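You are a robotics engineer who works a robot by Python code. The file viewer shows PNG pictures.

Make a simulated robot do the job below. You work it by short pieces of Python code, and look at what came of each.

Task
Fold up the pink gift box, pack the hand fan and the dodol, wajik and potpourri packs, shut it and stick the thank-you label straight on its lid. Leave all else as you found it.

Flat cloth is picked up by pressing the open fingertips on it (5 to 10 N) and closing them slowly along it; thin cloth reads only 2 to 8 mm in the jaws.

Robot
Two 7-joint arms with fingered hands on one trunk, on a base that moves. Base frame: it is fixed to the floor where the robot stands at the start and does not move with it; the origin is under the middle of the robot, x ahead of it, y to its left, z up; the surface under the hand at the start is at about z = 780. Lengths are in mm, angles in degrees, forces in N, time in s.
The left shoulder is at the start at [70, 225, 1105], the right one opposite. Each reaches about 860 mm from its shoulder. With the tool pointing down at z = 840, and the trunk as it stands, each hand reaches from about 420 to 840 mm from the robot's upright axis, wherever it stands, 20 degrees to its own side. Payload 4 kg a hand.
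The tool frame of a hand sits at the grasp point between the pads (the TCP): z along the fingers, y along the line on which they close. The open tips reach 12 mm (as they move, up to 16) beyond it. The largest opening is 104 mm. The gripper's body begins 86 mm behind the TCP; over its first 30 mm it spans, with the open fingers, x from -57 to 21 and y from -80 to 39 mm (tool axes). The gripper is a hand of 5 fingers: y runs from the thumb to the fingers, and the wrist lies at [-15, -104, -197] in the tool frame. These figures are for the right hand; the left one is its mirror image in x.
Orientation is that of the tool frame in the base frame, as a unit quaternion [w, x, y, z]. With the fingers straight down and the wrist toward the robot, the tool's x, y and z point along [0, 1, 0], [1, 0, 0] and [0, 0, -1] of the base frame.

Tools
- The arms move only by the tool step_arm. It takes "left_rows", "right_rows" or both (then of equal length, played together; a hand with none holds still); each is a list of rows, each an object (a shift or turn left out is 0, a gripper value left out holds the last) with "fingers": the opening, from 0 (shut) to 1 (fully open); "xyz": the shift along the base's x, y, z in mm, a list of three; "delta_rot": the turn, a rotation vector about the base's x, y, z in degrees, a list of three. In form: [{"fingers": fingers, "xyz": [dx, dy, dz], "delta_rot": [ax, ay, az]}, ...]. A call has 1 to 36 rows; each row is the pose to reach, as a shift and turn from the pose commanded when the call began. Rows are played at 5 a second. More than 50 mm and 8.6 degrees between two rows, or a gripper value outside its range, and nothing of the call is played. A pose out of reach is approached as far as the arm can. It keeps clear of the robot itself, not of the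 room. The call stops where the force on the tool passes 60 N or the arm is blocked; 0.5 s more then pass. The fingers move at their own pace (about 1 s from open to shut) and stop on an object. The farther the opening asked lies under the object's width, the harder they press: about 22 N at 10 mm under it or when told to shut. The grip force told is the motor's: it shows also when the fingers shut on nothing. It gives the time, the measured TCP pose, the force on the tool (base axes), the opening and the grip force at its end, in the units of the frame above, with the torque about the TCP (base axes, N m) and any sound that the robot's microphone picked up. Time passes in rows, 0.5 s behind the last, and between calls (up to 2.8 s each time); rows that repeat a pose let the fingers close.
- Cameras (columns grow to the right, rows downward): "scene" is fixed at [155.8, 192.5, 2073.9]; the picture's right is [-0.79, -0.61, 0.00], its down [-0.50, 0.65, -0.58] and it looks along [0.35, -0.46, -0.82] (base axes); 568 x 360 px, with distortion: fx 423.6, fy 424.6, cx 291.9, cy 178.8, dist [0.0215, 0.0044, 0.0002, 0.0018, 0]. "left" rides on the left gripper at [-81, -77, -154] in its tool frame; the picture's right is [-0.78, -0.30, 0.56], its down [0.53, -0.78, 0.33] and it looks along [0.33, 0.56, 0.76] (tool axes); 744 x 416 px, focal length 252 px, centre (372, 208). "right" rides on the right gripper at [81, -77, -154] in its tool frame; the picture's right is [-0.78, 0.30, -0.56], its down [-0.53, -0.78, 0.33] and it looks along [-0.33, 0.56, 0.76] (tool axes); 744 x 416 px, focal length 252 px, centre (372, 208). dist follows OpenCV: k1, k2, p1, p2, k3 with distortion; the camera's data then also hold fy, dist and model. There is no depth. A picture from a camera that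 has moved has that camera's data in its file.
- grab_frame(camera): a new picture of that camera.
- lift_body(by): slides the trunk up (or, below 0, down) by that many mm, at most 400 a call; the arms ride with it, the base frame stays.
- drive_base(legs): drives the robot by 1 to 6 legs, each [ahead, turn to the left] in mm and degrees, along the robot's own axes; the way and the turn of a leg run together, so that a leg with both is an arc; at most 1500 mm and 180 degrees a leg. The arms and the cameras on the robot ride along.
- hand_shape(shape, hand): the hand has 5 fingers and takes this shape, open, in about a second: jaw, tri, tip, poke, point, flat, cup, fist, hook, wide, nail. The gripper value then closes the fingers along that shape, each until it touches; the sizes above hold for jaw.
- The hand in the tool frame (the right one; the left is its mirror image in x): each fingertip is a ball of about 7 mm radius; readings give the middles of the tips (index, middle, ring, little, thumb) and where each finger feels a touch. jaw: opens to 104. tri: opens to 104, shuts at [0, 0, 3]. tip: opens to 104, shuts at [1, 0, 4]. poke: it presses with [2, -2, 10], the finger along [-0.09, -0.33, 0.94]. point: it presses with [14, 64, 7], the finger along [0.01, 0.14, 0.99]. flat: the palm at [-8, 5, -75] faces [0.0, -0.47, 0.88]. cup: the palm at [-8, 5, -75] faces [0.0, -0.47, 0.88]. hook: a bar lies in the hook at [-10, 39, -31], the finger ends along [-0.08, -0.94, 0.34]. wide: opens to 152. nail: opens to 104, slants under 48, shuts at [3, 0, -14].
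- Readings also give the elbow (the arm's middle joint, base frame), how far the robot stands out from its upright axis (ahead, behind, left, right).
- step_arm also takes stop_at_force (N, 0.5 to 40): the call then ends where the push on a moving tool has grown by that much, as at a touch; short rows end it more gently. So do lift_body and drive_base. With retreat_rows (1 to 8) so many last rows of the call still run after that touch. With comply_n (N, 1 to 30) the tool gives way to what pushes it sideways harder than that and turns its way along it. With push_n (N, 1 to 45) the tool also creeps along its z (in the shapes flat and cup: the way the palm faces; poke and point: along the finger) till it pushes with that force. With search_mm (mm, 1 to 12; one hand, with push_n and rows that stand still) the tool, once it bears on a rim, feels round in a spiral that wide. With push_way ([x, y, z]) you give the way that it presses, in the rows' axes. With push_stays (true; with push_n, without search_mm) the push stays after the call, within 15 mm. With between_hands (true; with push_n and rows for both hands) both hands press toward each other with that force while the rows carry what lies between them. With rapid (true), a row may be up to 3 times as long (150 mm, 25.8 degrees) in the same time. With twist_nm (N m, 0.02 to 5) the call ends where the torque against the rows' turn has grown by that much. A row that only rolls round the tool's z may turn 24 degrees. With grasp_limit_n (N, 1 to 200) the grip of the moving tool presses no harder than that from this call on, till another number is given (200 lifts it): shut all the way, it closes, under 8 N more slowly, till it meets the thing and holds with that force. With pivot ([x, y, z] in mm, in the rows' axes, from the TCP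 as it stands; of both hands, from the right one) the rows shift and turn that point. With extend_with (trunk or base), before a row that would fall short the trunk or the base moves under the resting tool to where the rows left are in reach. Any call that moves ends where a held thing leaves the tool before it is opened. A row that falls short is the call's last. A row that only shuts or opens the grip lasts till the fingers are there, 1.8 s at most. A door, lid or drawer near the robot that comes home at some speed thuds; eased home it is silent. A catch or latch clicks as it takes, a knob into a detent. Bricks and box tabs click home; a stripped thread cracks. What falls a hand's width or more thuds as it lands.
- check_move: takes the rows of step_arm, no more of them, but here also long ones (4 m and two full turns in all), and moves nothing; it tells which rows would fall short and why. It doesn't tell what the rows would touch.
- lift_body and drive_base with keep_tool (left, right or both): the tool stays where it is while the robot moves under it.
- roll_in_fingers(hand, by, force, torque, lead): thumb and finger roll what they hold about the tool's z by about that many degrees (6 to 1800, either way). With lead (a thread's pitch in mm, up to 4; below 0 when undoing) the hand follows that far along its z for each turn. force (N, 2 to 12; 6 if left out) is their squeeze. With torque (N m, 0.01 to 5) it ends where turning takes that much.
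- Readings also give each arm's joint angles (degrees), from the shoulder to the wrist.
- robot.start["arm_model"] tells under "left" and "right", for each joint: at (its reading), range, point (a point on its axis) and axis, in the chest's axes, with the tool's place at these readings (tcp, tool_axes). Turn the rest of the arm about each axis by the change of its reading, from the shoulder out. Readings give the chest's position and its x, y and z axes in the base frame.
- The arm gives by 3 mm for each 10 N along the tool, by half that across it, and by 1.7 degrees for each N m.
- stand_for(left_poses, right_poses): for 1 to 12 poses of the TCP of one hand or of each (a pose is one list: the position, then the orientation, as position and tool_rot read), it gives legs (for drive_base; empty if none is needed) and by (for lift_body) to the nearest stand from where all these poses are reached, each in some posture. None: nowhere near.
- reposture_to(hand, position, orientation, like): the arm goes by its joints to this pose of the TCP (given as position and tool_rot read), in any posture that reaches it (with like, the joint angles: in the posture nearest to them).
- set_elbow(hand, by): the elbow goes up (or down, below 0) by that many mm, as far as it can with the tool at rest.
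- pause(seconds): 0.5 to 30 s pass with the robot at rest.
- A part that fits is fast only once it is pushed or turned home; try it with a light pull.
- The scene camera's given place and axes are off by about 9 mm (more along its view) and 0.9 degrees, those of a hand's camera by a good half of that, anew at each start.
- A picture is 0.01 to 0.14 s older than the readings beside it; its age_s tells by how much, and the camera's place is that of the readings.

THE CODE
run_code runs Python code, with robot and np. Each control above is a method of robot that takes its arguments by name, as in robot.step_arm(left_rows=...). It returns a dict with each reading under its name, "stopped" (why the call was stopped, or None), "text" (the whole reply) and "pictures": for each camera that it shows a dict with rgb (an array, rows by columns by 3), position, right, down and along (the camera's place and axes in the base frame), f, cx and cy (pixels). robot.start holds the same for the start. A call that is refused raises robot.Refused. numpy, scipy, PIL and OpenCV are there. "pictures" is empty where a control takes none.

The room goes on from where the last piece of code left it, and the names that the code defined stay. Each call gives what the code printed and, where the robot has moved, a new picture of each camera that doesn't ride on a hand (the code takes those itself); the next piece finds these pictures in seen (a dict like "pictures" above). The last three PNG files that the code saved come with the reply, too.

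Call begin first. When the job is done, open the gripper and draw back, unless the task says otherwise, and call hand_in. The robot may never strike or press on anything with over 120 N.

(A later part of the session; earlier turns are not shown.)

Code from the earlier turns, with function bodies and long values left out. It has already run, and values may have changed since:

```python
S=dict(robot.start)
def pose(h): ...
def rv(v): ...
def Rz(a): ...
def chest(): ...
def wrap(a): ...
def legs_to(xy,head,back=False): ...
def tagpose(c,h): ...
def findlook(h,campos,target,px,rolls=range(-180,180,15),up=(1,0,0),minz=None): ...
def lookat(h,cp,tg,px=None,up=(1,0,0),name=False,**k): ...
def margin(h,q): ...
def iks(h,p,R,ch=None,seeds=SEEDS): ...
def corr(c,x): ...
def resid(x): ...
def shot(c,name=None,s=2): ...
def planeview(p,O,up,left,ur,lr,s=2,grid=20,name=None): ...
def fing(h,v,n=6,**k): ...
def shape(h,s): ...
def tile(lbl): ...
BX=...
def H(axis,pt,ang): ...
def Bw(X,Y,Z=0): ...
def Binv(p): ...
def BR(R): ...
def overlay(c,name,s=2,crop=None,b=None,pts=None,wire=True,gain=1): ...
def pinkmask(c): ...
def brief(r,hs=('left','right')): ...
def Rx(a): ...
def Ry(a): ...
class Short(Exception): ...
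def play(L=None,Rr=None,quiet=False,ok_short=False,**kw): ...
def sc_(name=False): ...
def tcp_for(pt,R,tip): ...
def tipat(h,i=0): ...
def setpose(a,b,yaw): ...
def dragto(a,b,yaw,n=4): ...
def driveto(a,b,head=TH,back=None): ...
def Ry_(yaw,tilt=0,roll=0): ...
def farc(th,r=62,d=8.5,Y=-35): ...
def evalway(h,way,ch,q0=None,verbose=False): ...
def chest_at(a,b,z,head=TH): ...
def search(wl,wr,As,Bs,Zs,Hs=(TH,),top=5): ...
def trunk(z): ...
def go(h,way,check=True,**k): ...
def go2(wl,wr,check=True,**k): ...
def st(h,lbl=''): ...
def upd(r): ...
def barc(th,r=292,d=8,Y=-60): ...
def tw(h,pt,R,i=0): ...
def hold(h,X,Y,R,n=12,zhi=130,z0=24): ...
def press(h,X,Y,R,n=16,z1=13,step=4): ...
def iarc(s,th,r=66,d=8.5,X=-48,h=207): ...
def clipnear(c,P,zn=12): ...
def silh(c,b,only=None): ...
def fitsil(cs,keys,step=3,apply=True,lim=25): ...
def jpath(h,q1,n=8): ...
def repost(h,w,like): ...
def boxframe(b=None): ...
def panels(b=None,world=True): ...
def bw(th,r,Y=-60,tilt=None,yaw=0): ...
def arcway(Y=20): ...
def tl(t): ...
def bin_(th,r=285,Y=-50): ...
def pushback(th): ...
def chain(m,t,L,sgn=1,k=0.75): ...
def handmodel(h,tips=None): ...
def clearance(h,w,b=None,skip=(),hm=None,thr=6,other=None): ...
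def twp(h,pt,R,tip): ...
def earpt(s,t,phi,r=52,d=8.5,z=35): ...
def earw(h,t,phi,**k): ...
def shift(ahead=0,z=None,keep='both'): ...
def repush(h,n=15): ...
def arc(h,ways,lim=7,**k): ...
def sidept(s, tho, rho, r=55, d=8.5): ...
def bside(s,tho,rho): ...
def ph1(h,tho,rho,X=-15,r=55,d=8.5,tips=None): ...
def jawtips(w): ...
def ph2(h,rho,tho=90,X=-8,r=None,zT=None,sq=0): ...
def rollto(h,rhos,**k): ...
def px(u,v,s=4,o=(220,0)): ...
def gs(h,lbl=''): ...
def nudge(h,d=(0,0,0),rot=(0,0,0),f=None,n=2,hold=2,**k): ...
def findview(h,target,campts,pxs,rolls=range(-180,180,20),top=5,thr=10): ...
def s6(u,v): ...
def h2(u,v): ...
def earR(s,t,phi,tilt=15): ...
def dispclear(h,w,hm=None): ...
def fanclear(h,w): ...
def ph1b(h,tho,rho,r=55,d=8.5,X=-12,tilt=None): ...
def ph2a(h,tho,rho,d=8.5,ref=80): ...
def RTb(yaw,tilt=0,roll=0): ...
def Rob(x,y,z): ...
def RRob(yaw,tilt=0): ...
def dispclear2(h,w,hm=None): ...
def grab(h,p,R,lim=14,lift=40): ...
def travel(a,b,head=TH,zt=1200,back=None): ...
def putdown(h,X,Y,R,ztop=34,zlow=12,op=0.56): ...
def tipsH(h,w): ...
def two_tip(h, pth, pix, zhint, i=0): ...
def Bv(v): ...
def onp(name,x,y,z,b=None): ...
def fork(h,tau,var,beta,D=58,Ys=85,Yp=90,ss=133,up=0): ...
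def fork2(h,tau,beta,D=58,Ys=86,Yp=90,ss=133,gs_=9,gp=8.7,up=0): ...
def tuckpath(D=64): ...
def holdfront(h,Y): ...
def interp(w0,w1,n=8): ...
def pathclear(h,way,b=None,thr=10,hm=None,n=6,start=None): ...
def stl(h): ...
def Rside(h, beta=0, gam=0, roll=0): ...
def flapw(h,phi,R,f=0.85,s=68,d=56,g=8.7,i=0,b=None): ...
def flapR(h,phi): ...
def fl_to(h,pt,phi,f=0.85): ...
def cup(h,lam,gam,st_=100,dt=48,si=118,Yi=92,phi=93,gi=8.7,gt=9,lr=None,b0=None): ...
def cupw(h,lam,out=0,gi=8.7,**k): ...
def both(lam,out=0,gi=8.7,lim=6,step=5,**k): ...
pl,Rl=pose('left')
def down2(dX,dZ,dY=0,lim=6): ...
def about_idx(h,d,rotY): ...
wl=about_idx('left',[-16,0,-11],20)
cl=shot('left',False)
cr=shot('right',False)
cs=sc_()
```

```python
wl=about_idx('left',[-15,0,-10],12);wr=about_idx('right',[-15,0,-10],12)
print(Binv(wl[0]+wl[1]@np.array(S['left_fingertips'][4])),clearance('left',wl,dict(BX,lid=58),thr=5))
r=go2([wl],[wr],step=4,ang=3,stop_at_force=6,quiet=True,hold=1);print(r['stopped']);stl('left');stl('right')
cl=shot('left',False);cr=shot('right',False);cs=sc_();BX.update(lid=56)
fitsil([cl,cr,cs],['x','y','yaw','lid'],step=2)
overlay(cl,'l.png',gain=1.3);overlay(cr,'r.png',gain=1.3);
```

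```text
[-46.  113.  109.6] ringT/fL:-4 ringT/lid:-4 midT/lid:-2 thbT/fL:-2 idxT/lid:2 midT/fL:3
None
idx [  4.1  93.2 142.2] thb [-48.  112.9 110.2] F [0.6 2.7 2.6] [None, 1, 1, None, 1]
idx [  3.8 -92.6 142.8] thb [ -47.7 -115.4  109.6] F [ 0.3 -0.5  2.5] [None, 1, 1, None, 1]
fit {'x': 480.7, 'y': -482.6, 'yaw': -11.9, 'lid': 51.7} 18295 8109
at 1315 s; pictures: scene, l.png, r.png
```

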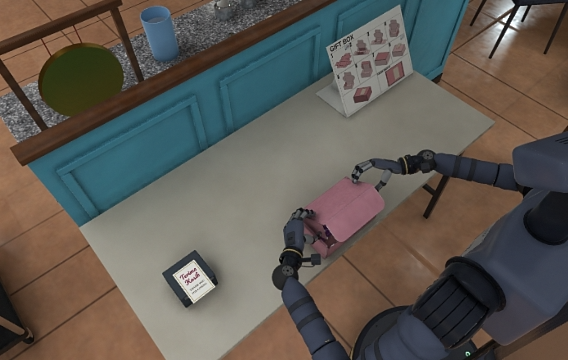

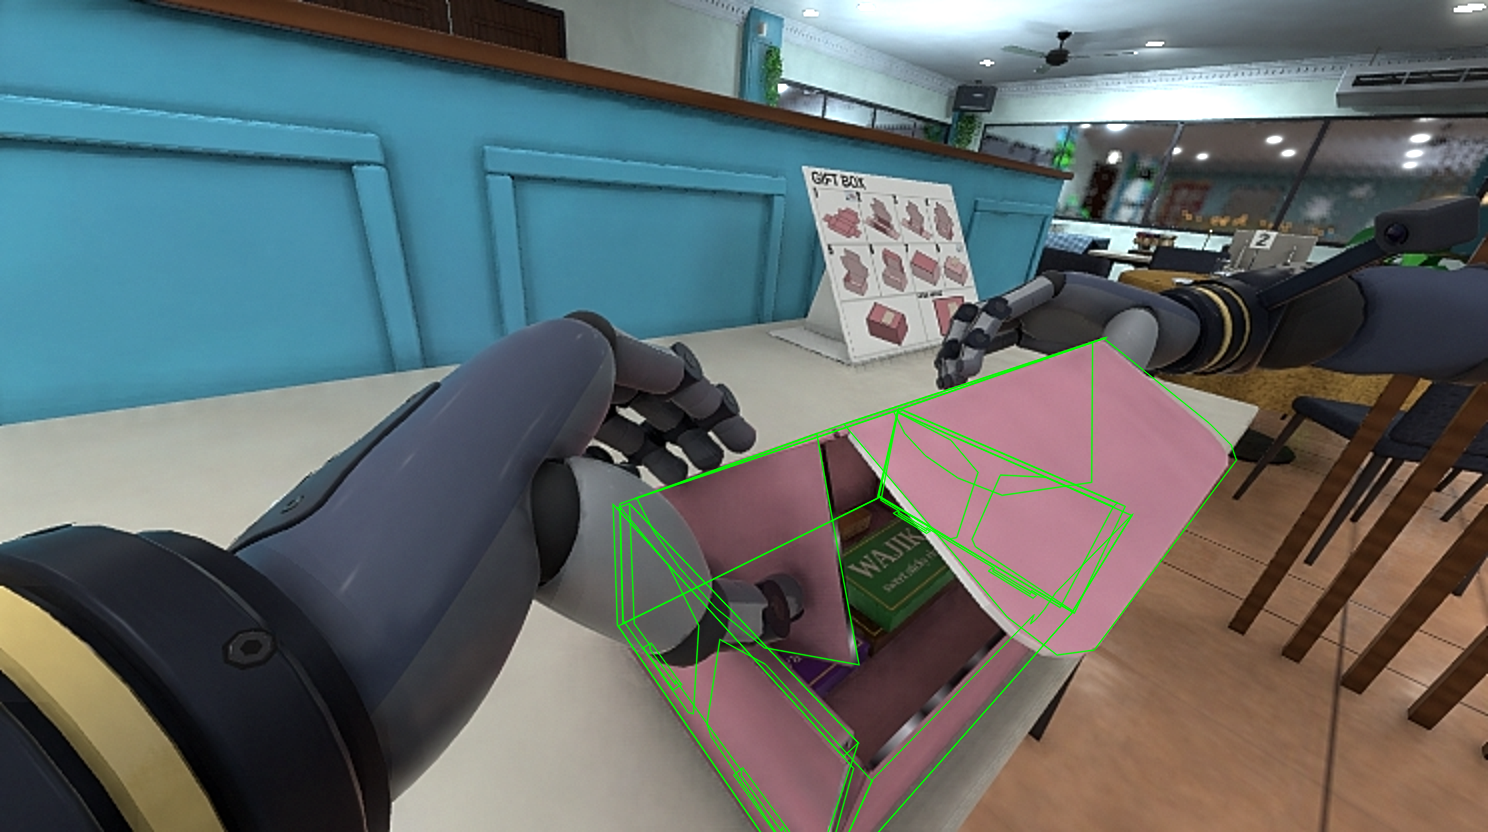

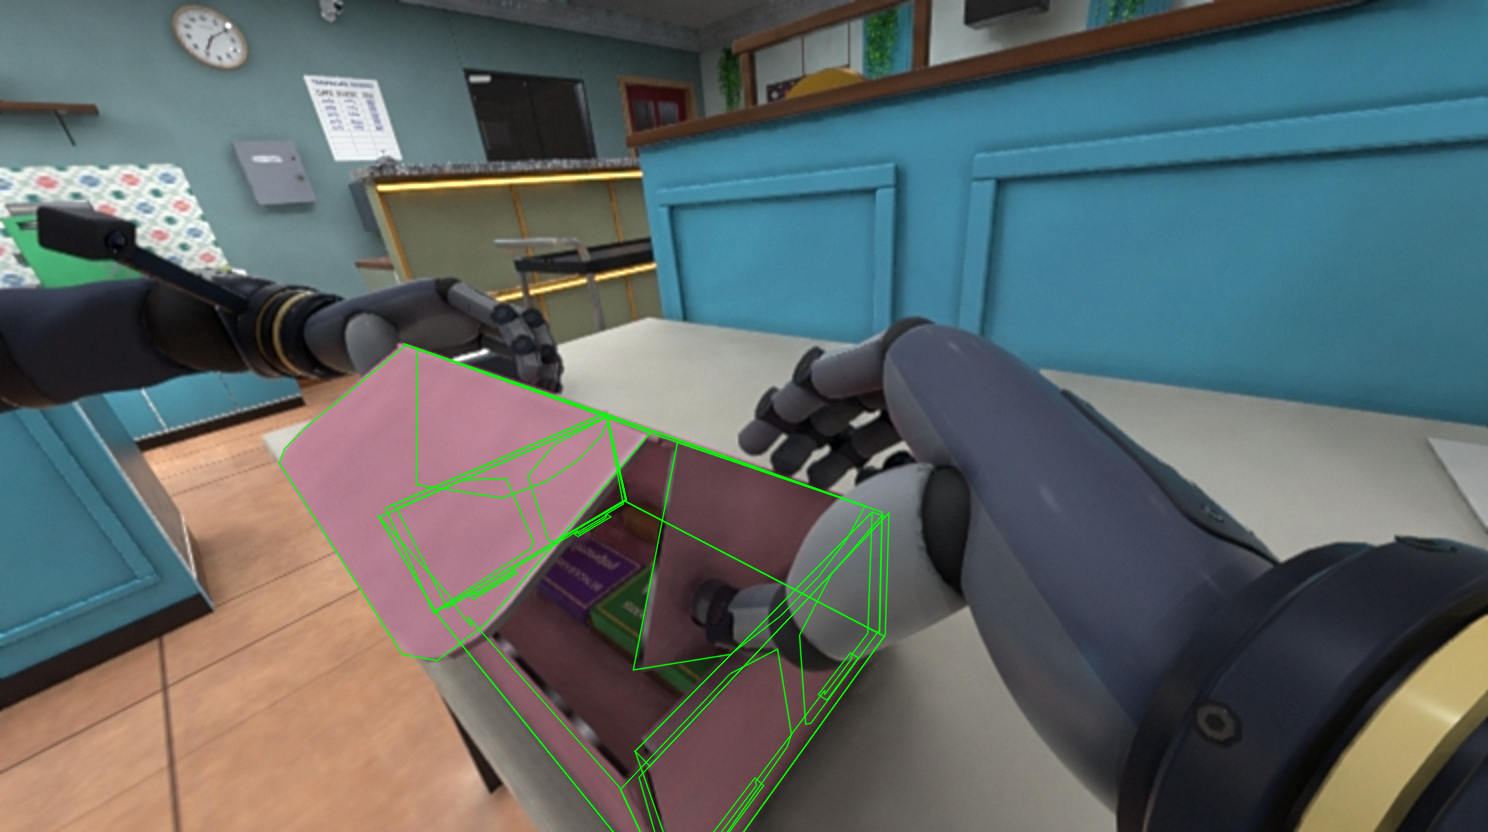

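```python
r=down2(2,-9,dY=3)
cl=shot('left',False);cr=shot('right',False);cs=sc_();BX.update(lid=56)
fitsil([cl,cr,cs],['x','y','yaw','lid'],step=2)
r=down2(2,2,dY=7)
r=down2(12,16,dY=4)
r=down2(12,14,dY=2)
cl=shot('left',False);cr=shot('right',False);cs=sc_();BX.update(lid=45,fL=89,fR=89)
fitsil([cl,cr,cs],['x','y','yaw','lid'],step=3)
overlay(cl,'l.png',gain=1.3);overlay(cr,'r.png',gain=1.3);
```

```text
None
idx [ 17.8  97.3 131.7] thb [-34.4 115.7 101.4] F [-0.3  1.4  2.4] [None, None, 1, None, 1]
idx [ 19.9 -92.2 134.8] thb [ -31.3 -115.6  101.6] F [-0.7 -1.2  3. ] [None, None, 1, None, 1]
fit {'x': 481.4, 'y': -484.1, 'yaw': -11.6, 'lid': 59.7} 10990 7287
None
idx [ 20.3 105.2 134.7] thb [-30.4 125.  103.5] F [ 1.  -1.2  0.3] [None, 1, None, None, None]
idx [ 20.7 -97.4 136.4] thb [ -29.5 -119.8  103.7] F [-0.  -0.4  0.2] [None, 1, None, None, None]
None
idx [ 32.5 110.1 150.5] thb [-18.7 130.9 118.8] F [-0.5 -0.6  0. ] []
idx [  32.6 -102.8  152.3] thb [ -18.6 -125.4  119.8] F [-0.2 -0.4 -0.1] []
None
idx [ 43.7 111.5 163.9] thb [ -7.5 132.2 132.2] F [ 0.6 -0.5 -0.5] []
idx [  42.3 -105.4  165.1] thb [  -8.9 -128.   132.6] F [-0.2 -1.3 -0.2] []
fit {'x': 482.3, 'y': -482.1, 'yaw': -11.5, 'lid': 42.9} 13014 8744
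at 1320 s; pictures: scene, l.png, r.png
```

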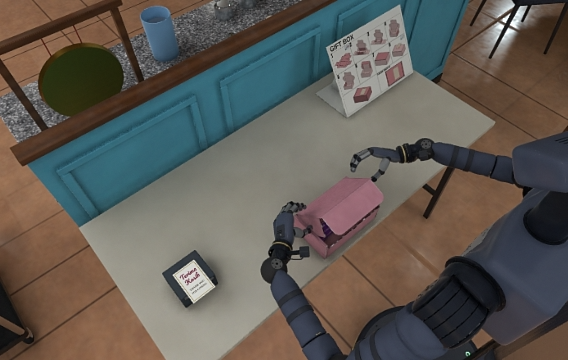

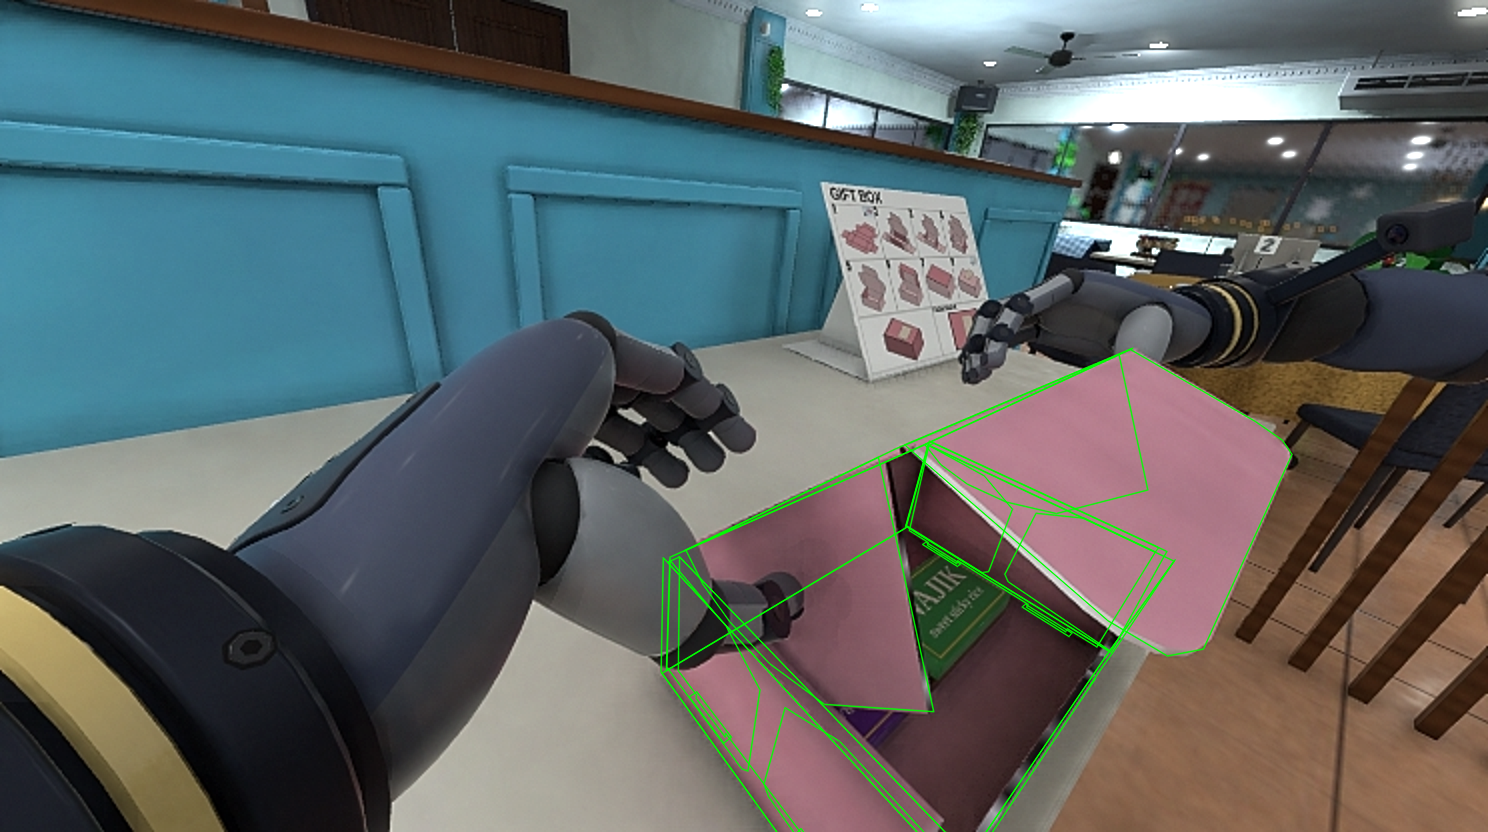

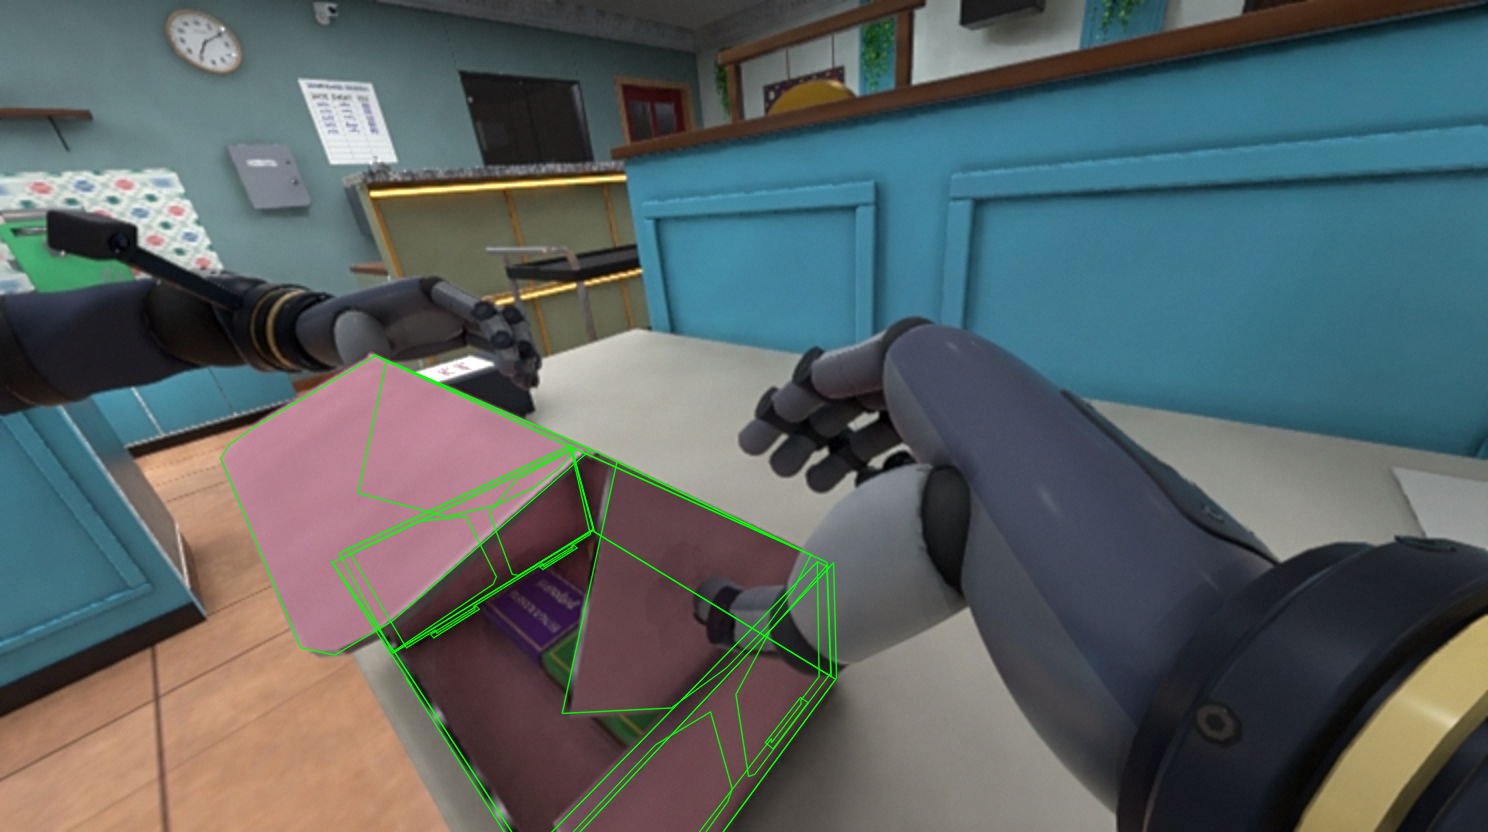

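```python
def work(lam,tau,dt=42,si=122,gi=8.7,gt=9,Y=0,b0=None):
    b=dict(b0 or BX,lid=lam,tuck=tau)
    th=onp('tuck',309+dt,Y,-gt,b);ix=onp('lid',160+si,Y-6,-gi,b)
    return two_tip('left',th,ix,Bv([0.4,0,-1])),b
WK=[]
for lam,tau in ((43,65),(46,80),(49,95),(52,107),(60,107),(68,106)):
    w,b=work(lam,tau);WK.append(w)
    tip=Binv(onp('tuck',387,0,0,b))
    print(lam,tau,round(w[2],2),Binv(w[0]),'tilt',round(np.degrees(np.arctan2((Rz(-BX['yaw'])@w[1])[0,2],-w[1][2,2]))),'tucktip',tip,clearance('left',w,b,hm=handmodel('left',jawtips(w[2]*104)),thr=6))
print('reach',evalway('left',WK,chest(),q0=[55,25,-80,100,20,-80,70],verbose=True))
hm0=handmodel('right',jawtips(0));hmL=handmodel('left',jawtips(50))
def blockw(R,Y=0,Z=62,gap=0):
    A=hm0[0];C=Binv(np.zeros(3)+A[:,:3]@R.T)-Binv(np.zeros(3))
    tipi=[i for i,l in enumerate(hm0[1]) if l.endswith('T')]
    i=min(tipi,key=lambda i:C[i,0]-A[i,3]+0.3*C[i,2])
    return (Bw(78.5+A[i,3]+gap,Y,Z)-R@A[i,:3],R,0),hm0[1][i]
for yaw in (60,90,110):
    for tilt in (0,25):
        for roll in (0,-20,20):
            R=Ry_(yaw,tilt,roll);w,l=blockw(R)
            o=iks('right',w[0],w[1])
            print(yaw,tilt,roll,l,clearance('right',w,BX,hm=hm0,thr=8,other=('left',WK[0],hmL)),'|',[(round(x[0]),x[1].round().tolist()) for x in o[:1]])
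```

```text
43 65 0.51 [-33.8  -0.1 186.8] tilt -7 tucktip [-99.8   0.  168.4] thbT/tuck:-0 idxT/lid:0 midT/lid:0 ringT/lid:5
46 80 0.48 [-37.9  -0.1 175.5] tilt 6 tucktip [-94.1  -0.  141.2] thbT/tuck:0 midT/lid:0 idxT/lid:0 ringT/lid:4
49 95 0.44 [-39.8  -0.  164.8] tilt 18 tucktip [-82.    0.  118.2] thbT/tuck:-0 midT/lid:-0 idxT/lid:0 ringT/lid:3
52 107 0.4 [-40.7   0.  155.6] tilt 29 tucktip [-68.9   0.  102.6] midT/lid:-0 thbT/tuck:-0 idxT/lid:0 ringT/lid:2
60 107 0.4 [-49.5   0.1 138.6] tilt 37 tucktip [-70.    0.   82.2] midT/lid:-0 thbT/tuck:-0 idxT/lid:0 ringT/lid:2
68 106 0.4 [-56.    0.1 120.6] tilt 44 tucktip [-69.6  -0.   61.9] midT/lid:-0 thbT/tuck:0 idxT/lid:0 ringT/lid:2
[ 58.6  22.4 -73.2 112.1  33.  -99.8  74.8] 0.0 [-173.7  303.9  331.4]
[ 55.8  24.8 -79.8 118.7  17.1 -97.4  81.3] 0.2 [-186.9  316.5  319. ]
[ 52.7  26.3 -87.6 121.6  -1.4 -95.6  87.5] 0.2 [-200.5  324.3  305.2]
[ 49.9  27.  -94.4 120.9 -18.1 -94.3  93. ] 0.1 [-212.5  327.7  292.7]
[  46.6   26.8 -100.1  117.9  -31.7  -94.1   98.3] 0.1 [-225.4  327.2  278.1]
[  43.6   26.  -104.7  112.8  -43.3  -94.3  103.8] 0.1 [-236.7  323.4  264.9]
reach (np.float64(15.151815992480365), np.float64(1044.8756464654823))
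Traceback (most recent call last):
  File "code194", line 21, in <module>
    R=Ry_(yaw,tilt,roll);w,l=blockw(R)
                             ~~~~~~^^^
  File "code194", line 14, in blockw
    A=hm0[0];C=Binv(np.zeros(3)+A[:,:3]@R.T)-Binv(np.zeros(3))
               ~~~~^^^^^^^^^^^^^^^^^^^^^^^^^
  File "code22", line 28, in Binv
    def Binv(p): return Rz(-BX['yaw'])@(np.asarray(p,float)-[BX['x'],BX['y'],ZT])
                        ~~~~~~~~~~~~~~^^~~~~~~~~~~~~~~~~~~~~~~~~~~~~~~~~~~~~~~~~~
ValueError: matmul: Input operand 1 has a mismatch in its core dimension 0, with gufunc signature (n?,k),(k,m?)->(n?,m?) (size 89 is different from 3)
at 1320 s; pictures: none, as the robot has not moved
```

```python
def blockw(R,Y=0,Z=62,gap=0):
    A=hm0[0];C=A[:,:3]@R.T@Rz(BX['yaw'])
    tipi=[i for i,l in enumerate(hm0[1]) if l.endswith('T')]
    i=min(tipi,key=lambda i:C[i,0]-A[i,3]+0.3*C[i,2])
    return (Bw(78.5+A[i,3]+gap,Y,Z)-R@A[i,:3],R,0),hm0[1][i]
for yaw in (60,90,110):
    for tilt in (0,25):
        for roll in (0,-20,20):
            R=Ry_(yaw,tilt,roll);w,l=blockw(R)
            mm=evalway('right',[w],chest(),q0=S['right_joint angles'])
            print(yaw,tilt,roll,l,clearance('right',w,BX,hm=hm0,thr=8,other=('left',WK[0],hmL)),'|',round(mm[0]),'cam',Binv(w[0]+R@np.array([81,-77,-154])))
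```

```text
60 0 0 thbT thb/B:-5 thb/lid:-5 cam/tuck:-4 cam/lid:-4 cam/O:idx:-2 thbT/B:0 | 30 cam [ -8.4 -10.1 200.6]
60 0 -20 thbT wrist/O:idx:-23 cam/tuck:-18 thb/lid:-14 thb/B:-11 cam/lid:-6 thbT/B:0 wrist/lid:6 wrist/tuck:6 | 33 cam [-45.4  11.2 165.5]
60 0 20 thbT thb/B:-4 thbT/B:-4 thb/lid:-3 thbT/lid:-3 idxT/B:3 cam/O:idx:12 | 13 cam [ 32.1 -48.5 237.2]
60 25 0 thbT thb/lid:-14 thb/B:-11 cam/tuck:-10 cam/lid:-7 wrist/fR:-6 wrist/lid:-6 thbT/B:0 | 37 cam [-35.  -56.2 163.6]
60 25 -20 thbT wrist/lid:-45 wrist/fR:-44 wrist/tuck:-43 thb/lid:-17 palm/lid:-13 thb/B:-9 thbT/B:0 wrist/O:idxT:22 | 36 cam [-64.6 -22.  131.7]
60 25 20 thbT cam/lid:-11 cam/fR:-8 thb/lid:-6 thb/B:-6 cam/tuck:-1 thbT/B:0 | 12 cam [  6.2 -89.1 180.3]
90 0 0 idxT idx/B:-2 idxT/B:-2 idx/lid:-1 idxT/lid:0 thb/B:1 thbT/B:1 thb/lid:2 thbT/lid:2 | 17 cam [ 10.5 -84.  220. ]
90 0 -20 idxT cam/tuck:-17 cam/fR:-11 idx/B:-9 idx/lid:-9 thb/lid:-8 thb/B:-8 cam/lid:-7 idxT/B:0 thbT/B:2 palm/lid:3 | 38 cam [-31.2 -94.2 170.1]
90 0 20 idxT idxT/B:0 idx/B:4 idx/lid:5 idxT/lid:5 thbT/B:6 thb/B:8 | -212 cam [ 69.1 -84.  236.1]
90 25 0 idxT thb/lid:-2 thb/B:-2 idx/B:-2 idxT/B:-2 idx/lid:-1 idxT/lid:-1 thbT/B:1 | 7 cam [  10.5 -142.9  169.7]
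90 25 -20 thbT cam/fR:-23 thb/lid:-14 thb/B:-11 idx/lid:-6 idx/B:-6 cam/lid:-3 idxT/B:-1 wrist/lid:-1 wrist/fR:-1 thbT/B:0 idxT/lid:4 palm/lid:6 | 32 cam [-33.1 -95.3 131.7]
90 25 20 idxT idxT/B:0 idx/B:4 idx/lid:4 idxT/lid:4 thbT/B:6 thb/B:8 | -201 cam [  69.1 -149.7  184.3]
110 0 0 idxT idx/B:-4 idx/lid:-4 idxT/B:0 | -84 cam [  49.5 -113.9  204. ]
110 0 -20 idxT idx/B:-9 idx/lid:-9 idxT/B:0 palm/lid:0 mid/lid:2 mid/B:2 thb/B:4 thb/lid:4 cam/fR:7 cam/lid:7 | 24 cam [   8.1 -128.9  170.1]
110 0 20 idxT idx/B:-0 idxT/B:-0 idx/lid:2 idxT/lid:2 | -146 cam [ 98.8 -84.6 236.1]
110 25 0 idxT idx/B:-3 idxT/B:-3 idx/lid:-2 idxT/lid:-2 | -56 cam [  63.9 -159.9  169.7]
110 25 -20 idxT idx/lid:-8 idx/B:-8 thb/B:-2 thb/lid:-2 idxT/B:0 palm/lid:7 | -11 cam [  20.7 -163.6  120.1]
110 25 20 idxT idxT/B:0 idx/B:2 idx/lid:3 idxT/lid:3 | -149 cam [ 121.3 -146.3  184.3]
at 1320 s; pictures: none, as the robot has not moved
```

```python
res=[]
for f in (0.5,0.9):
  hmf=handmodel('right',jawtips(f*104))
  for Yb_ in (-60,-80):
    for beta in (-25,-10,5):
        for gam in (25,45):
            for roll in (0,-30,-60):
                R=Rside('right',beta,gam,roll);w=(Bw(85.7,Yb_,66)-R@tipsH('right',f*104)[0],R,f)
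                s=clearance('right',w,BX,hm=hmf,thr=3,skip=(('idxT','B'),('midT','B'),('idx','B')),other=('left',WK[-1],hmL))
                if s: continue
                mm=evalway('right',[w],chest(),q0=S['right_joint angles'])
                if mm[0]>10: print(f,Yb_,beta,gam,roll,clearance('right',w,BX,hm=hmf,thr=8),'|',round(mm[0]),'cam',Binv(w[0]+R@np.array([81,-77,-154])))
```

```text
at 1320 s; pictures: none, as the robot has not moved
```

```python
for f in (0.9,):
  hmf=handmodel('right',jawtips(f*104))
  for Yb_ in (-80,-100):
    for beta in (-25,0):
        for gam in (15,45):
            for roll in (0,-40,40):
                R=Rside('right',beta,gam,roll);w=(Bw(85.7,Yb_,66)-R@tipsH('right',f*104)[0],R,f)
                s=clearance('right',w,BX,hm=hmf,thr=2,skip=(('idxT','B'),),other=('left',WK[-1],hmL))
                mm=evalway('right',[w],chest(),q0=S['right_joint angles'])
                print(f,Yb_,beta,gam,roll,s[:90],'|',round(mm[0]),'thb',Binv(w[0]+R@tipsH('right',f*104)[4]))
```

```text
0.9 -80 -25 15 0 thbT/oR:-2 thbT/eFR:1 midT/B:2 | 14 thb [ -11.7 -128.2   60.5]
0.9 -80 -25 15 -40 ringT/B:-9 thbT/fR:-9 litT/oR:-8 midT/B:-8 litT/eBR:-5 ring/B:-4 ring/eBR:-2 ringT/eBR:-2  | 40 thb [   0.1 -102.4  129.2]
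0.9 -80 -25 15 40 wrist/table:-44 thbT/table:-13 palm/table:-5 thb/table:-5 | -322 thb [  22.3 -131.9   -5.6]
0.9 -80 -25 45 0 thbT/oR:0 | 47 thb [ -10.6 -130.4   62.5]
0.9 -80 -25 45 -40 thb/lid:-14 thb/fR:-11 ringT/B:-7 midT/B:-6 ringT/eBR:-3 ringT/iR:-2 ring/oR:-2 ringT/oR:- | 33 thb [-12.4 -75.6 112.8]
0.9 -80 -25 45 40  | -3 thb [  36.3 -161.9   14.1]
0.9 -80 0 15 0 thb/oR:-11 thb/iR:-10 thb/eFR:-6 thb/fR:-5 idx/oR:-4 thb/sR:-4 idx/B:-2 idx/eBR:-2 litT/B: | 37 thb [-22.9 -82.5  60.5]
0.9 -80 0 15 -40 ring/oR:-10 litT/eBR:-9 thb/fR:-8 midT/B:-8 ring/eBR:-8 litT/oR:-7 mid/B:-6 litT/iR:-5 mid | 31 thb [ -1.3 -64.1 129.2]
0.9 -80 0 15 40 wrist/table:-44 thbT/table:-13 thb/oR:-10 thbT/oR:-10 thb/eBR:-9 thbT/eBR:-9 thb/base:-8 t | -2 thb [   6.4 -100.2   -5.6]
0.9 -80 0 45 0 thb/fR:-11 thb/sR:-2 thb/iR:-2 idx/lid:0 idx/B:0 midT/B:0 thbT/fR:1 ringT/B:1 | 52 thb [-22.9 -84.9  62.5]
0.9 -80 0 45 -40 thb/lid:-12 litT/oR:-8 ring/eBR:-8 ringT/eBR:-8 midT/B:-8 ring/iR:-8 ringT/iR:-8 mid/oR:-7 | -48 thb [ -1.3 -34.6 112.8]
0.9 -80 0 45 40 idx/lid:-1 idx/B:-1 idxT/lid:1 | 41 thb [   6.4 -133.3   14.1]
0.9 -100 -25 15 0 midT/B:2 | 13 thb [ -11.7 -148.2   60.5]
0.9 -100 -25 15 -40 midT/B:-8 ringT/eBR:-8 ringT/oR:-5 ringT/iR:-5 ringT/B:-3 midT/eBR:-1 midT/iR:-0 midT/oR:- | 39 thb [   0.1 -122.4  129.2]
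0.9 -100 -25 15 40 wrist/table:-44 thbT/table:-13 palm/table:-5 thb/table:-5 | -324 thb [  22.3 -151.9   -5.6]
0.9 -100 -25 45 0  | 46 thb [ -10.6 -150.4   62.5]
0.9 -100 -25 45 -40 thb/fR:-9 thbT/fR:-9 midT/B:-6 midT/eBR:-2 midT/iR:-2 ringT/oR:-2 midT/oR:-1 ringT/eBR:1 r | 34 thb [-12.4 -95.6 112.8]
0.9 -100 -25 45 40  | -19 thb [  36.3 -181.9   14.1]
0.9 -100 0 15 0 thb/oR:-9 thbT/oR:-9 thbT/iR:-9 thb/eFR:-6 thbT/eFR:-6 thb/iR:-2 idx/oR:0 idxT/oR:0 midT/B | 36 thb [ -22.9 -102.5   60.5]
0.9 -100 0 15 -40 ringT/eBR:-8 midT/B:-8 ringT/oR:-7 mid/oR:-7 midT/oR:-7 thb/fR:-6 thbT/fR:-6 mid/B:-5 mid/ | 40 thb [ -1.3 -84.1 129.2]
0.9 -100 0 15 40 wrist/table:-44 thbT/table:-13 palm/table:-5 thb/table:-5 thbT/base:-2 thbT/oR:-2 idx/oR:- | -8 thb [   6.4 -120.2   -5.6]
0.9 -100 0 45 0 thb/oR:-8 thbT/oR:-8 thbT/iR:-8 thb/eFR:-7 thbT/eFR:-7 thb/iR:-7 thb/sR:-6 thbT/sR:-6 thb/ | 52 thb [ -22.9 -104.9   62.5]
0.9 -100 0 45 -40 thb/lid:-12 ringT/oR:-8 midT/B:-8 thb/fR:-8 midT/eBR:-7 mid/oR:-6 midT/oR:-6 ringT/eBR:-5  | -46 thb [ -1.3 -54.6 112.8]
0.9 -100 0 45 40 idx/oR:-2 idx/B:-0 idx/eBR:1 idx/lid:1 idxT/lid:1 idx/sR:2 idxT/eBR:2 | 40 thb [   6.4 -153.3   14.1]
at 1320 s; pictures: none, as the robot has not moved
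```

```python
Rb_=Rside('right',-25,45,10);f=0.9;hmf=handmodel('right',jawtips(f*104))
def blk(X,Y,Z): return (Bw(X,Y,Z)-Rb_@tipsH('right',f*104)[0],Rb_,f)
p,R=pose('right')
wayR=[(p+Bv([15,-60,15]),R,f),blk(100,-150,120),blk(98,-110,70),blk(96,-75,66)]
print(pathclear('right',wayR,thr=4,hm=hmf),clearance('right',blk(86,-75,66),hm=hmf,thr=8))
w0,_=work(43,65,gi=18,gt=19)
p,R=pose('left')
wayL=[(p+Bv([0,60,20]),R),(Bw(-20,200,240),Ry_(-25,0),w0[2]),(w0[0]+[0,0,50],w0[1],w0[2])]
print(pathclear('left',wayL+[w0],thr=6))
go('right',wayR[:2],quiet=True);go('right',wayR[2:],step=10,stop_at_force=3,quiet=True,hold=1);stl('right')
go('left',wayL,quiet=True,hold=1)
cl=shot('left',False);cr=shot('right',False);cs=sc_()
fitsil([cl,cr,cs],['x','y','yaw','lid','tuck','B','F'],step=2)
overlay(cl,'l.png',gain=1.3);overlay(cr,'r.png',gain=1.3);
```

```text
0 idxT/B:1 thbT/oR:6 idx/B:7 idx/lid:7 idxT/lid:7
3 5 idxT/lid:4 midT/lid:5
1
idx [ 98.2 -75.6  66. ] thb [   9.9 -136.6   49.4] F [ 0.  -0.7  0.8] []
fit {'x': 481.2, 'y': -483.4, 'yaw': -11.9, 'lid': 43.4, 'tuck': 64.8, 'B': 90.2, 'F': 87.4} 8935 7435
at 1330 s; pictures: scene, l.png, r.png
```

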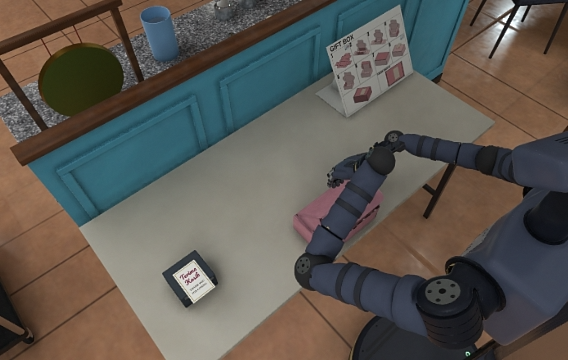

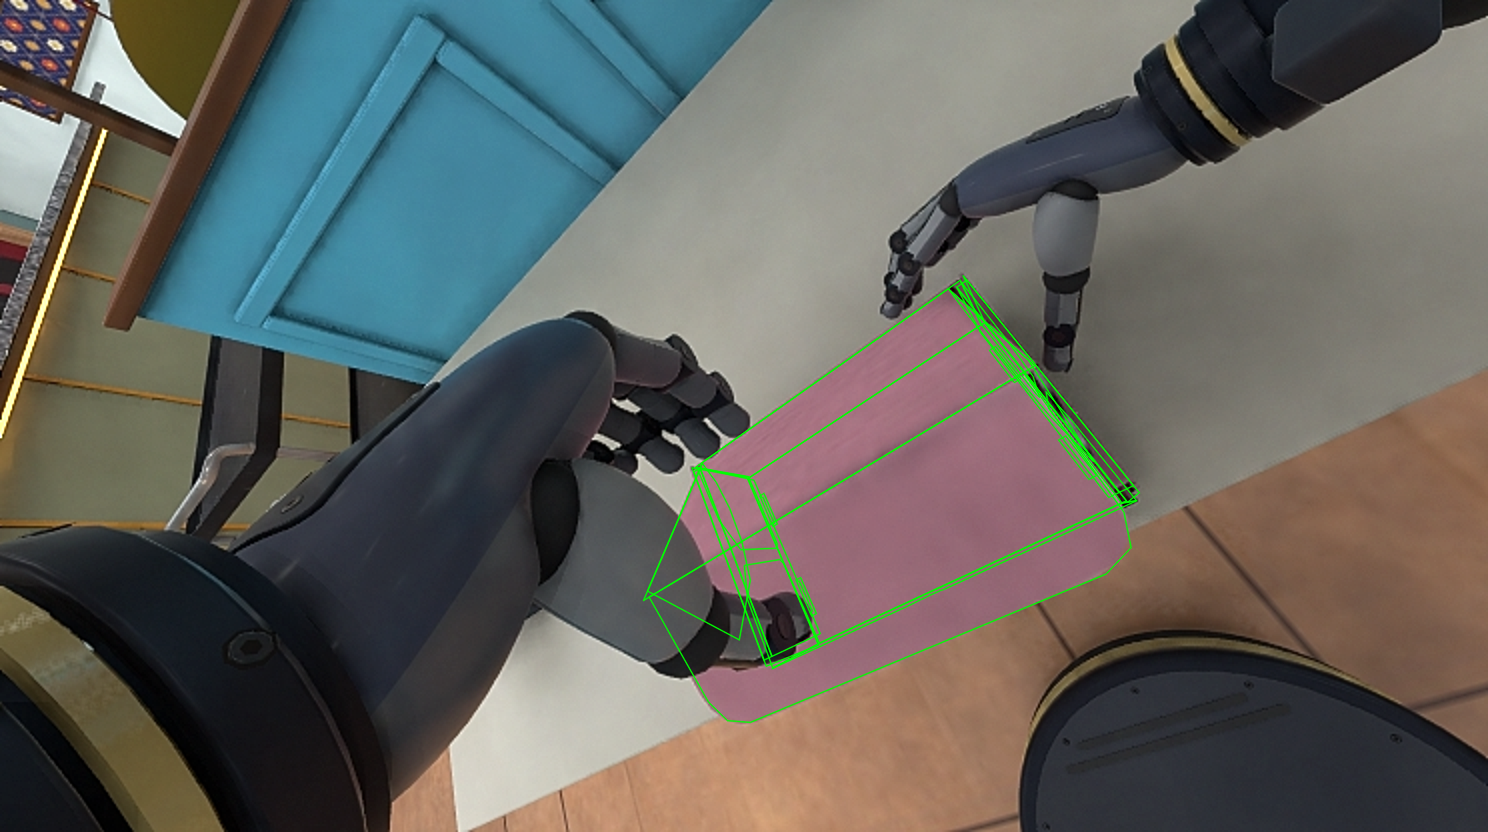

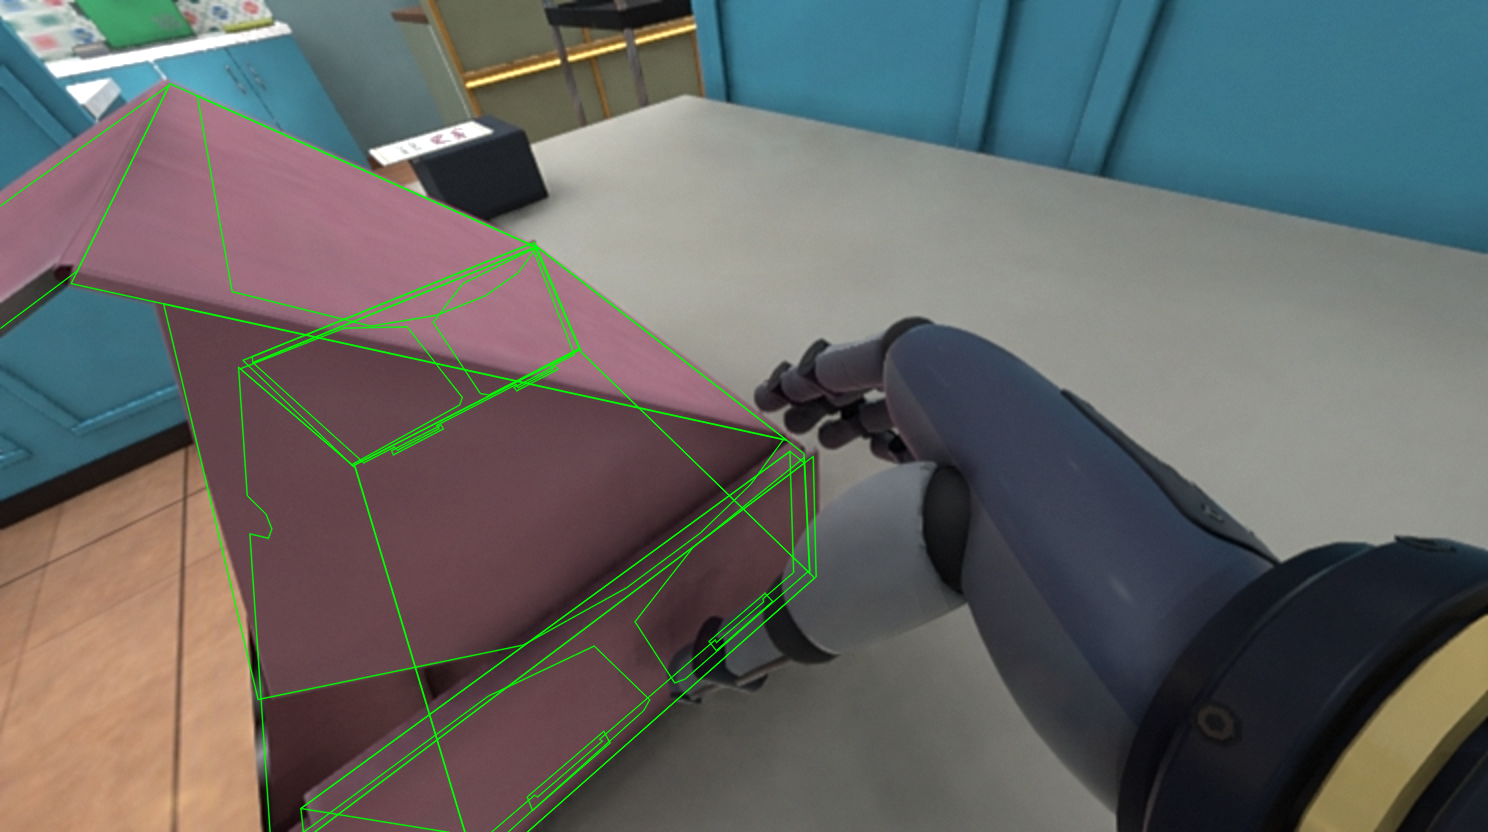

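```python
go('right',[blk(86.5,-75,66)],step=3,stop_at_force=3,quiet=True,hold=1);stl('right')
w0,_=work(43.4,65,gi=16,gt=17)
go('left',[w0],step=10,stop_at_force=3,quiet=True);stl('left')
for lam,tau in ((43.4,66),(44.5,76),(46,86),(48,96),(50,106)):
    w,b=work(lam,tau)
    r=go('left',[w],step=4,ang=4,stop_at_force=8,quiet=True,hold=1);stl('left')
    if r['stopped']: print(r['stopped']);break
stl('right')
cl=shot('left',False);cr=shot('right',False);cs=sc_();BX.update(lid=50,tuck=104)
fitsil([cl,cr,cs],['x','y','yaw','lid','tuck'],step=2)
overlay(cl,'l.png',gain=1.3);overlay(cr,'r.png',gain=1.3);
```

```text
idx [ 86.3 -74.3  63.6] thb [  -1.5 -135.9   47. ] F [ 0.1 -0.3 -0.9] []
idx [  5.1  -5.3 181.1] thb [-71.6  -0.2 192.4] F [-0.3  0.  -0.9] []
idx [ -2.3  -5.4 178.9] thb [-68.8   0.3 186.2] F [-0.2  0.5 -0.1] [None, None, None, None, 1]
idx [ -3.9  -6.6 177.4] thb [-71.8  -0.4 176.5] F [-1.5  0.9  1.1] [None, None, None, None, 1]
idx [ -2.6  -6.8 174.3] thb [-67.3  -0.5 165.8] F [-1.  -0.1  1.8] [None, None, None, None, 1]
idx [ -9.7  -5.1 173.9] thb [-68.7   0.7 156.2] F [-0.1  0.8  2.8] [None, None, None, None, 1]
idx [-10.9  -5.9 166.1] thb [-65.8   0.1 140.4] F [-2.7  1.5  2.4] [None, None, None, None, 1]
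idx [ 86.5 -75.5  64.2] thb [  -2.2 -136.9   47.8] F [ 2.9 -0.7 -0.6] [1, None, None, None, None]
fit {'x': 485.7, 'y': -484.6, 'yaw': -13.5, 'lid': 54.1, 'tuck': 96.7} 16588 9925
at 1339 s; pictures: scene, l.png, r.png
```

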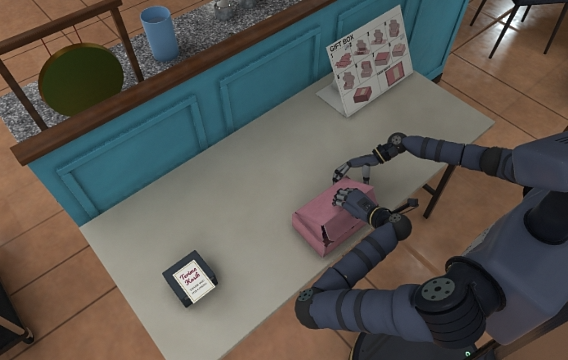

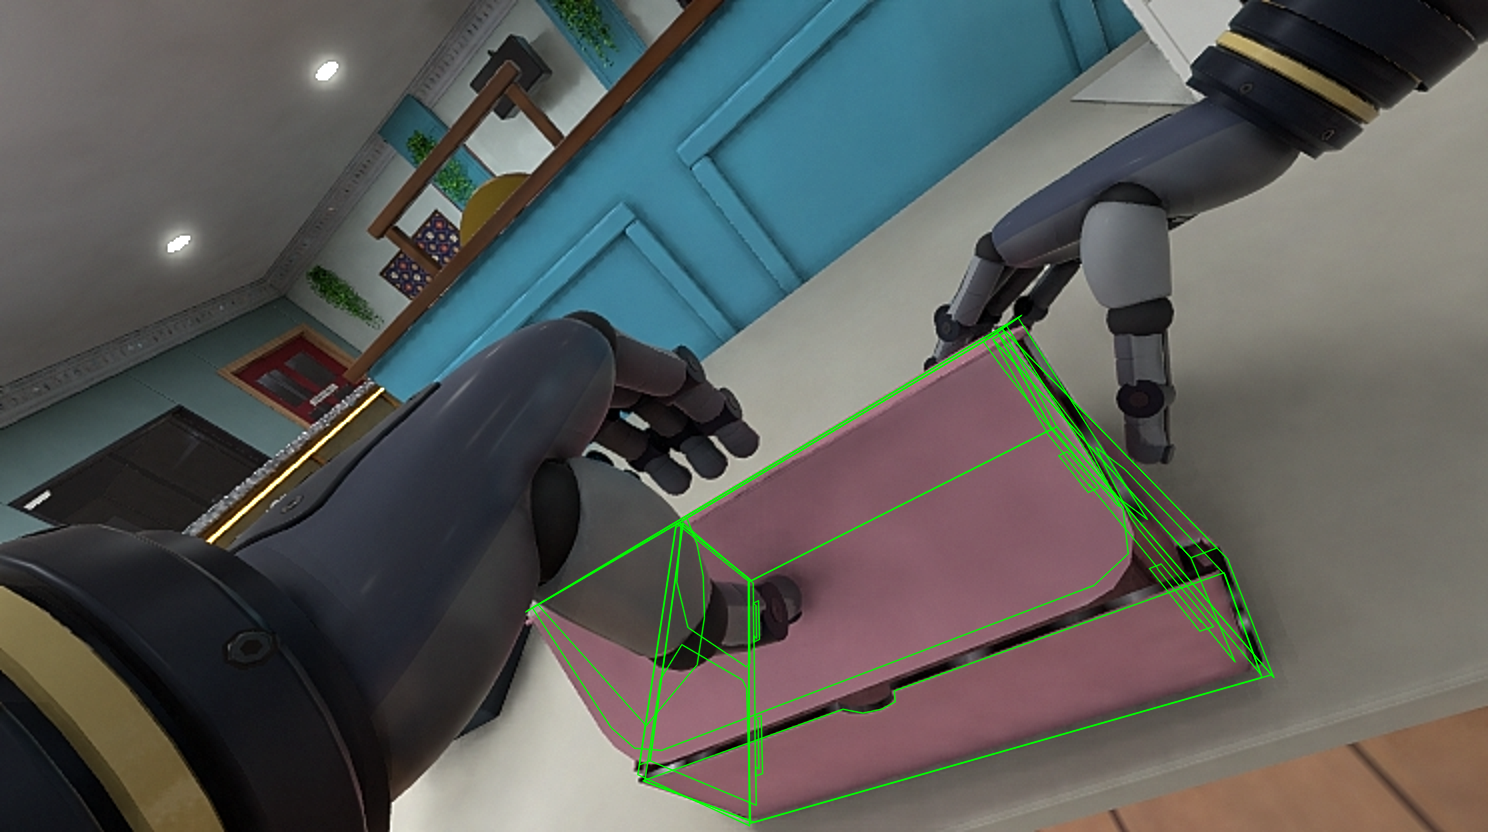

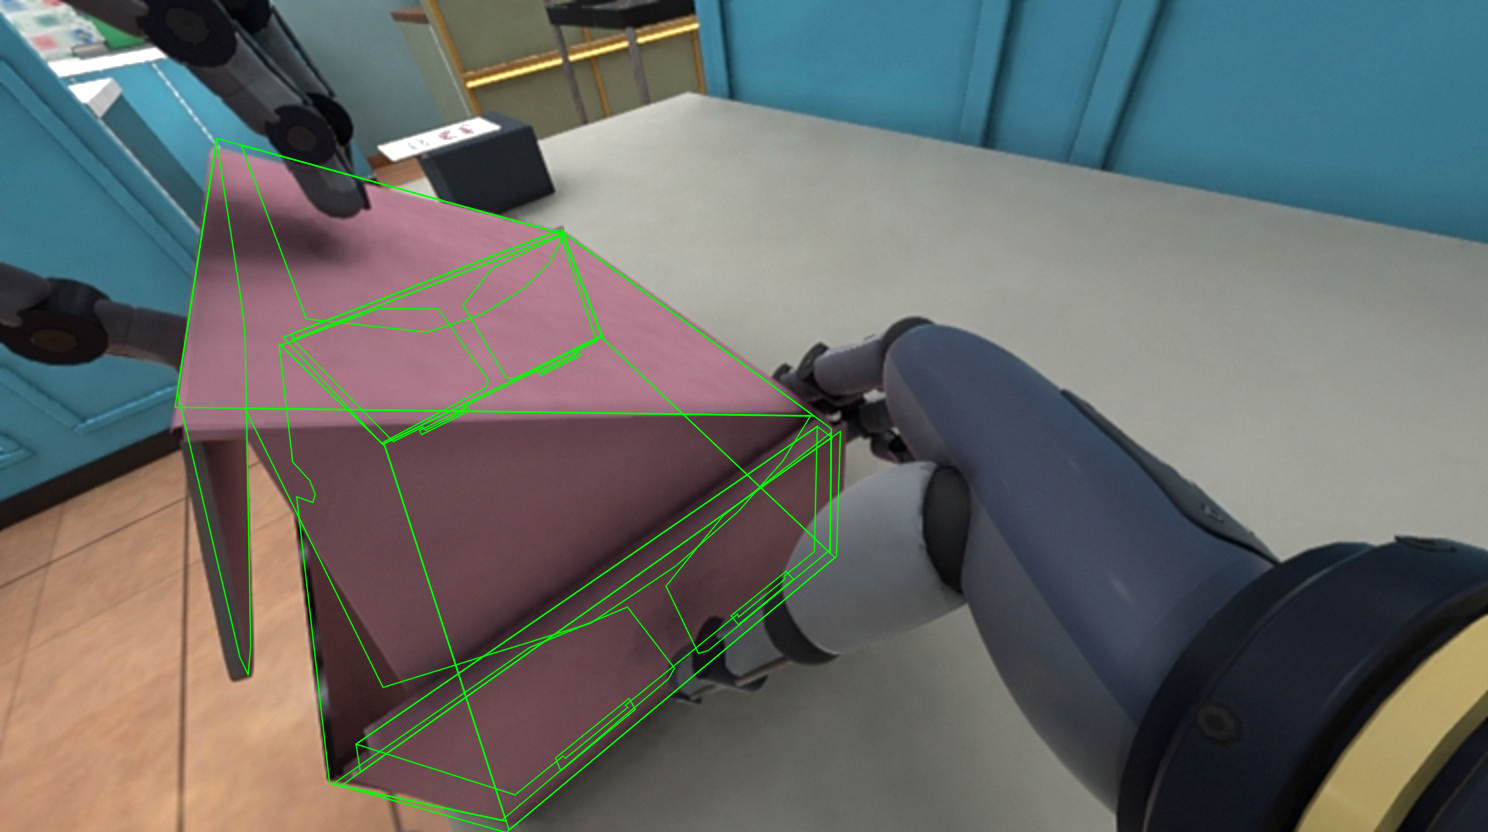

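```python
BX.update(lid=56)
print(Binv(onp('tuck',387,0,0)))
nudge('left',(6,0,2.5),n=3);stl('left');stl('right')
cl=shot('left',False);cr=shot('right',False);cs=sc_();BX.update(tuck=104)
fitsil([cl,cr,cs],['x','y','yaw','lid','tuck'],step=1.5)
print(Binv(onp('tuck',387,0,0)))
overlay(cl,'l.png',gain=1.3);overlay(cr,'r.png',gain=1.3);
```

```text
[-82.7  -0.   97.9]
 [-38.2  -0.7 160.6] w 41.6 g 0.0 F [-4.5  1.4  1.7] M [ 0.   0.1 -0. ] []
idx [-11.2  -5.3 168.9] thb [-61.8  -1.3 145.1] F [-4.5  1.4  1.7] [None, None, None, None, 1]
idx [ 84.2 -73.4  64.2] thb [  -3.1 -136.8   47.8] F [ 2.2 -0.7 -0.2] [1, None, None, None, None]
fit {'x': 487.6, 'y': -484.8, 'yaw': -14.1, 'lid': 52.5, 'tuck': 103.8} 12579 8895
[-72.9   0.  103.3]
at 1341 s; pictures: scene, l.png, r.png
```

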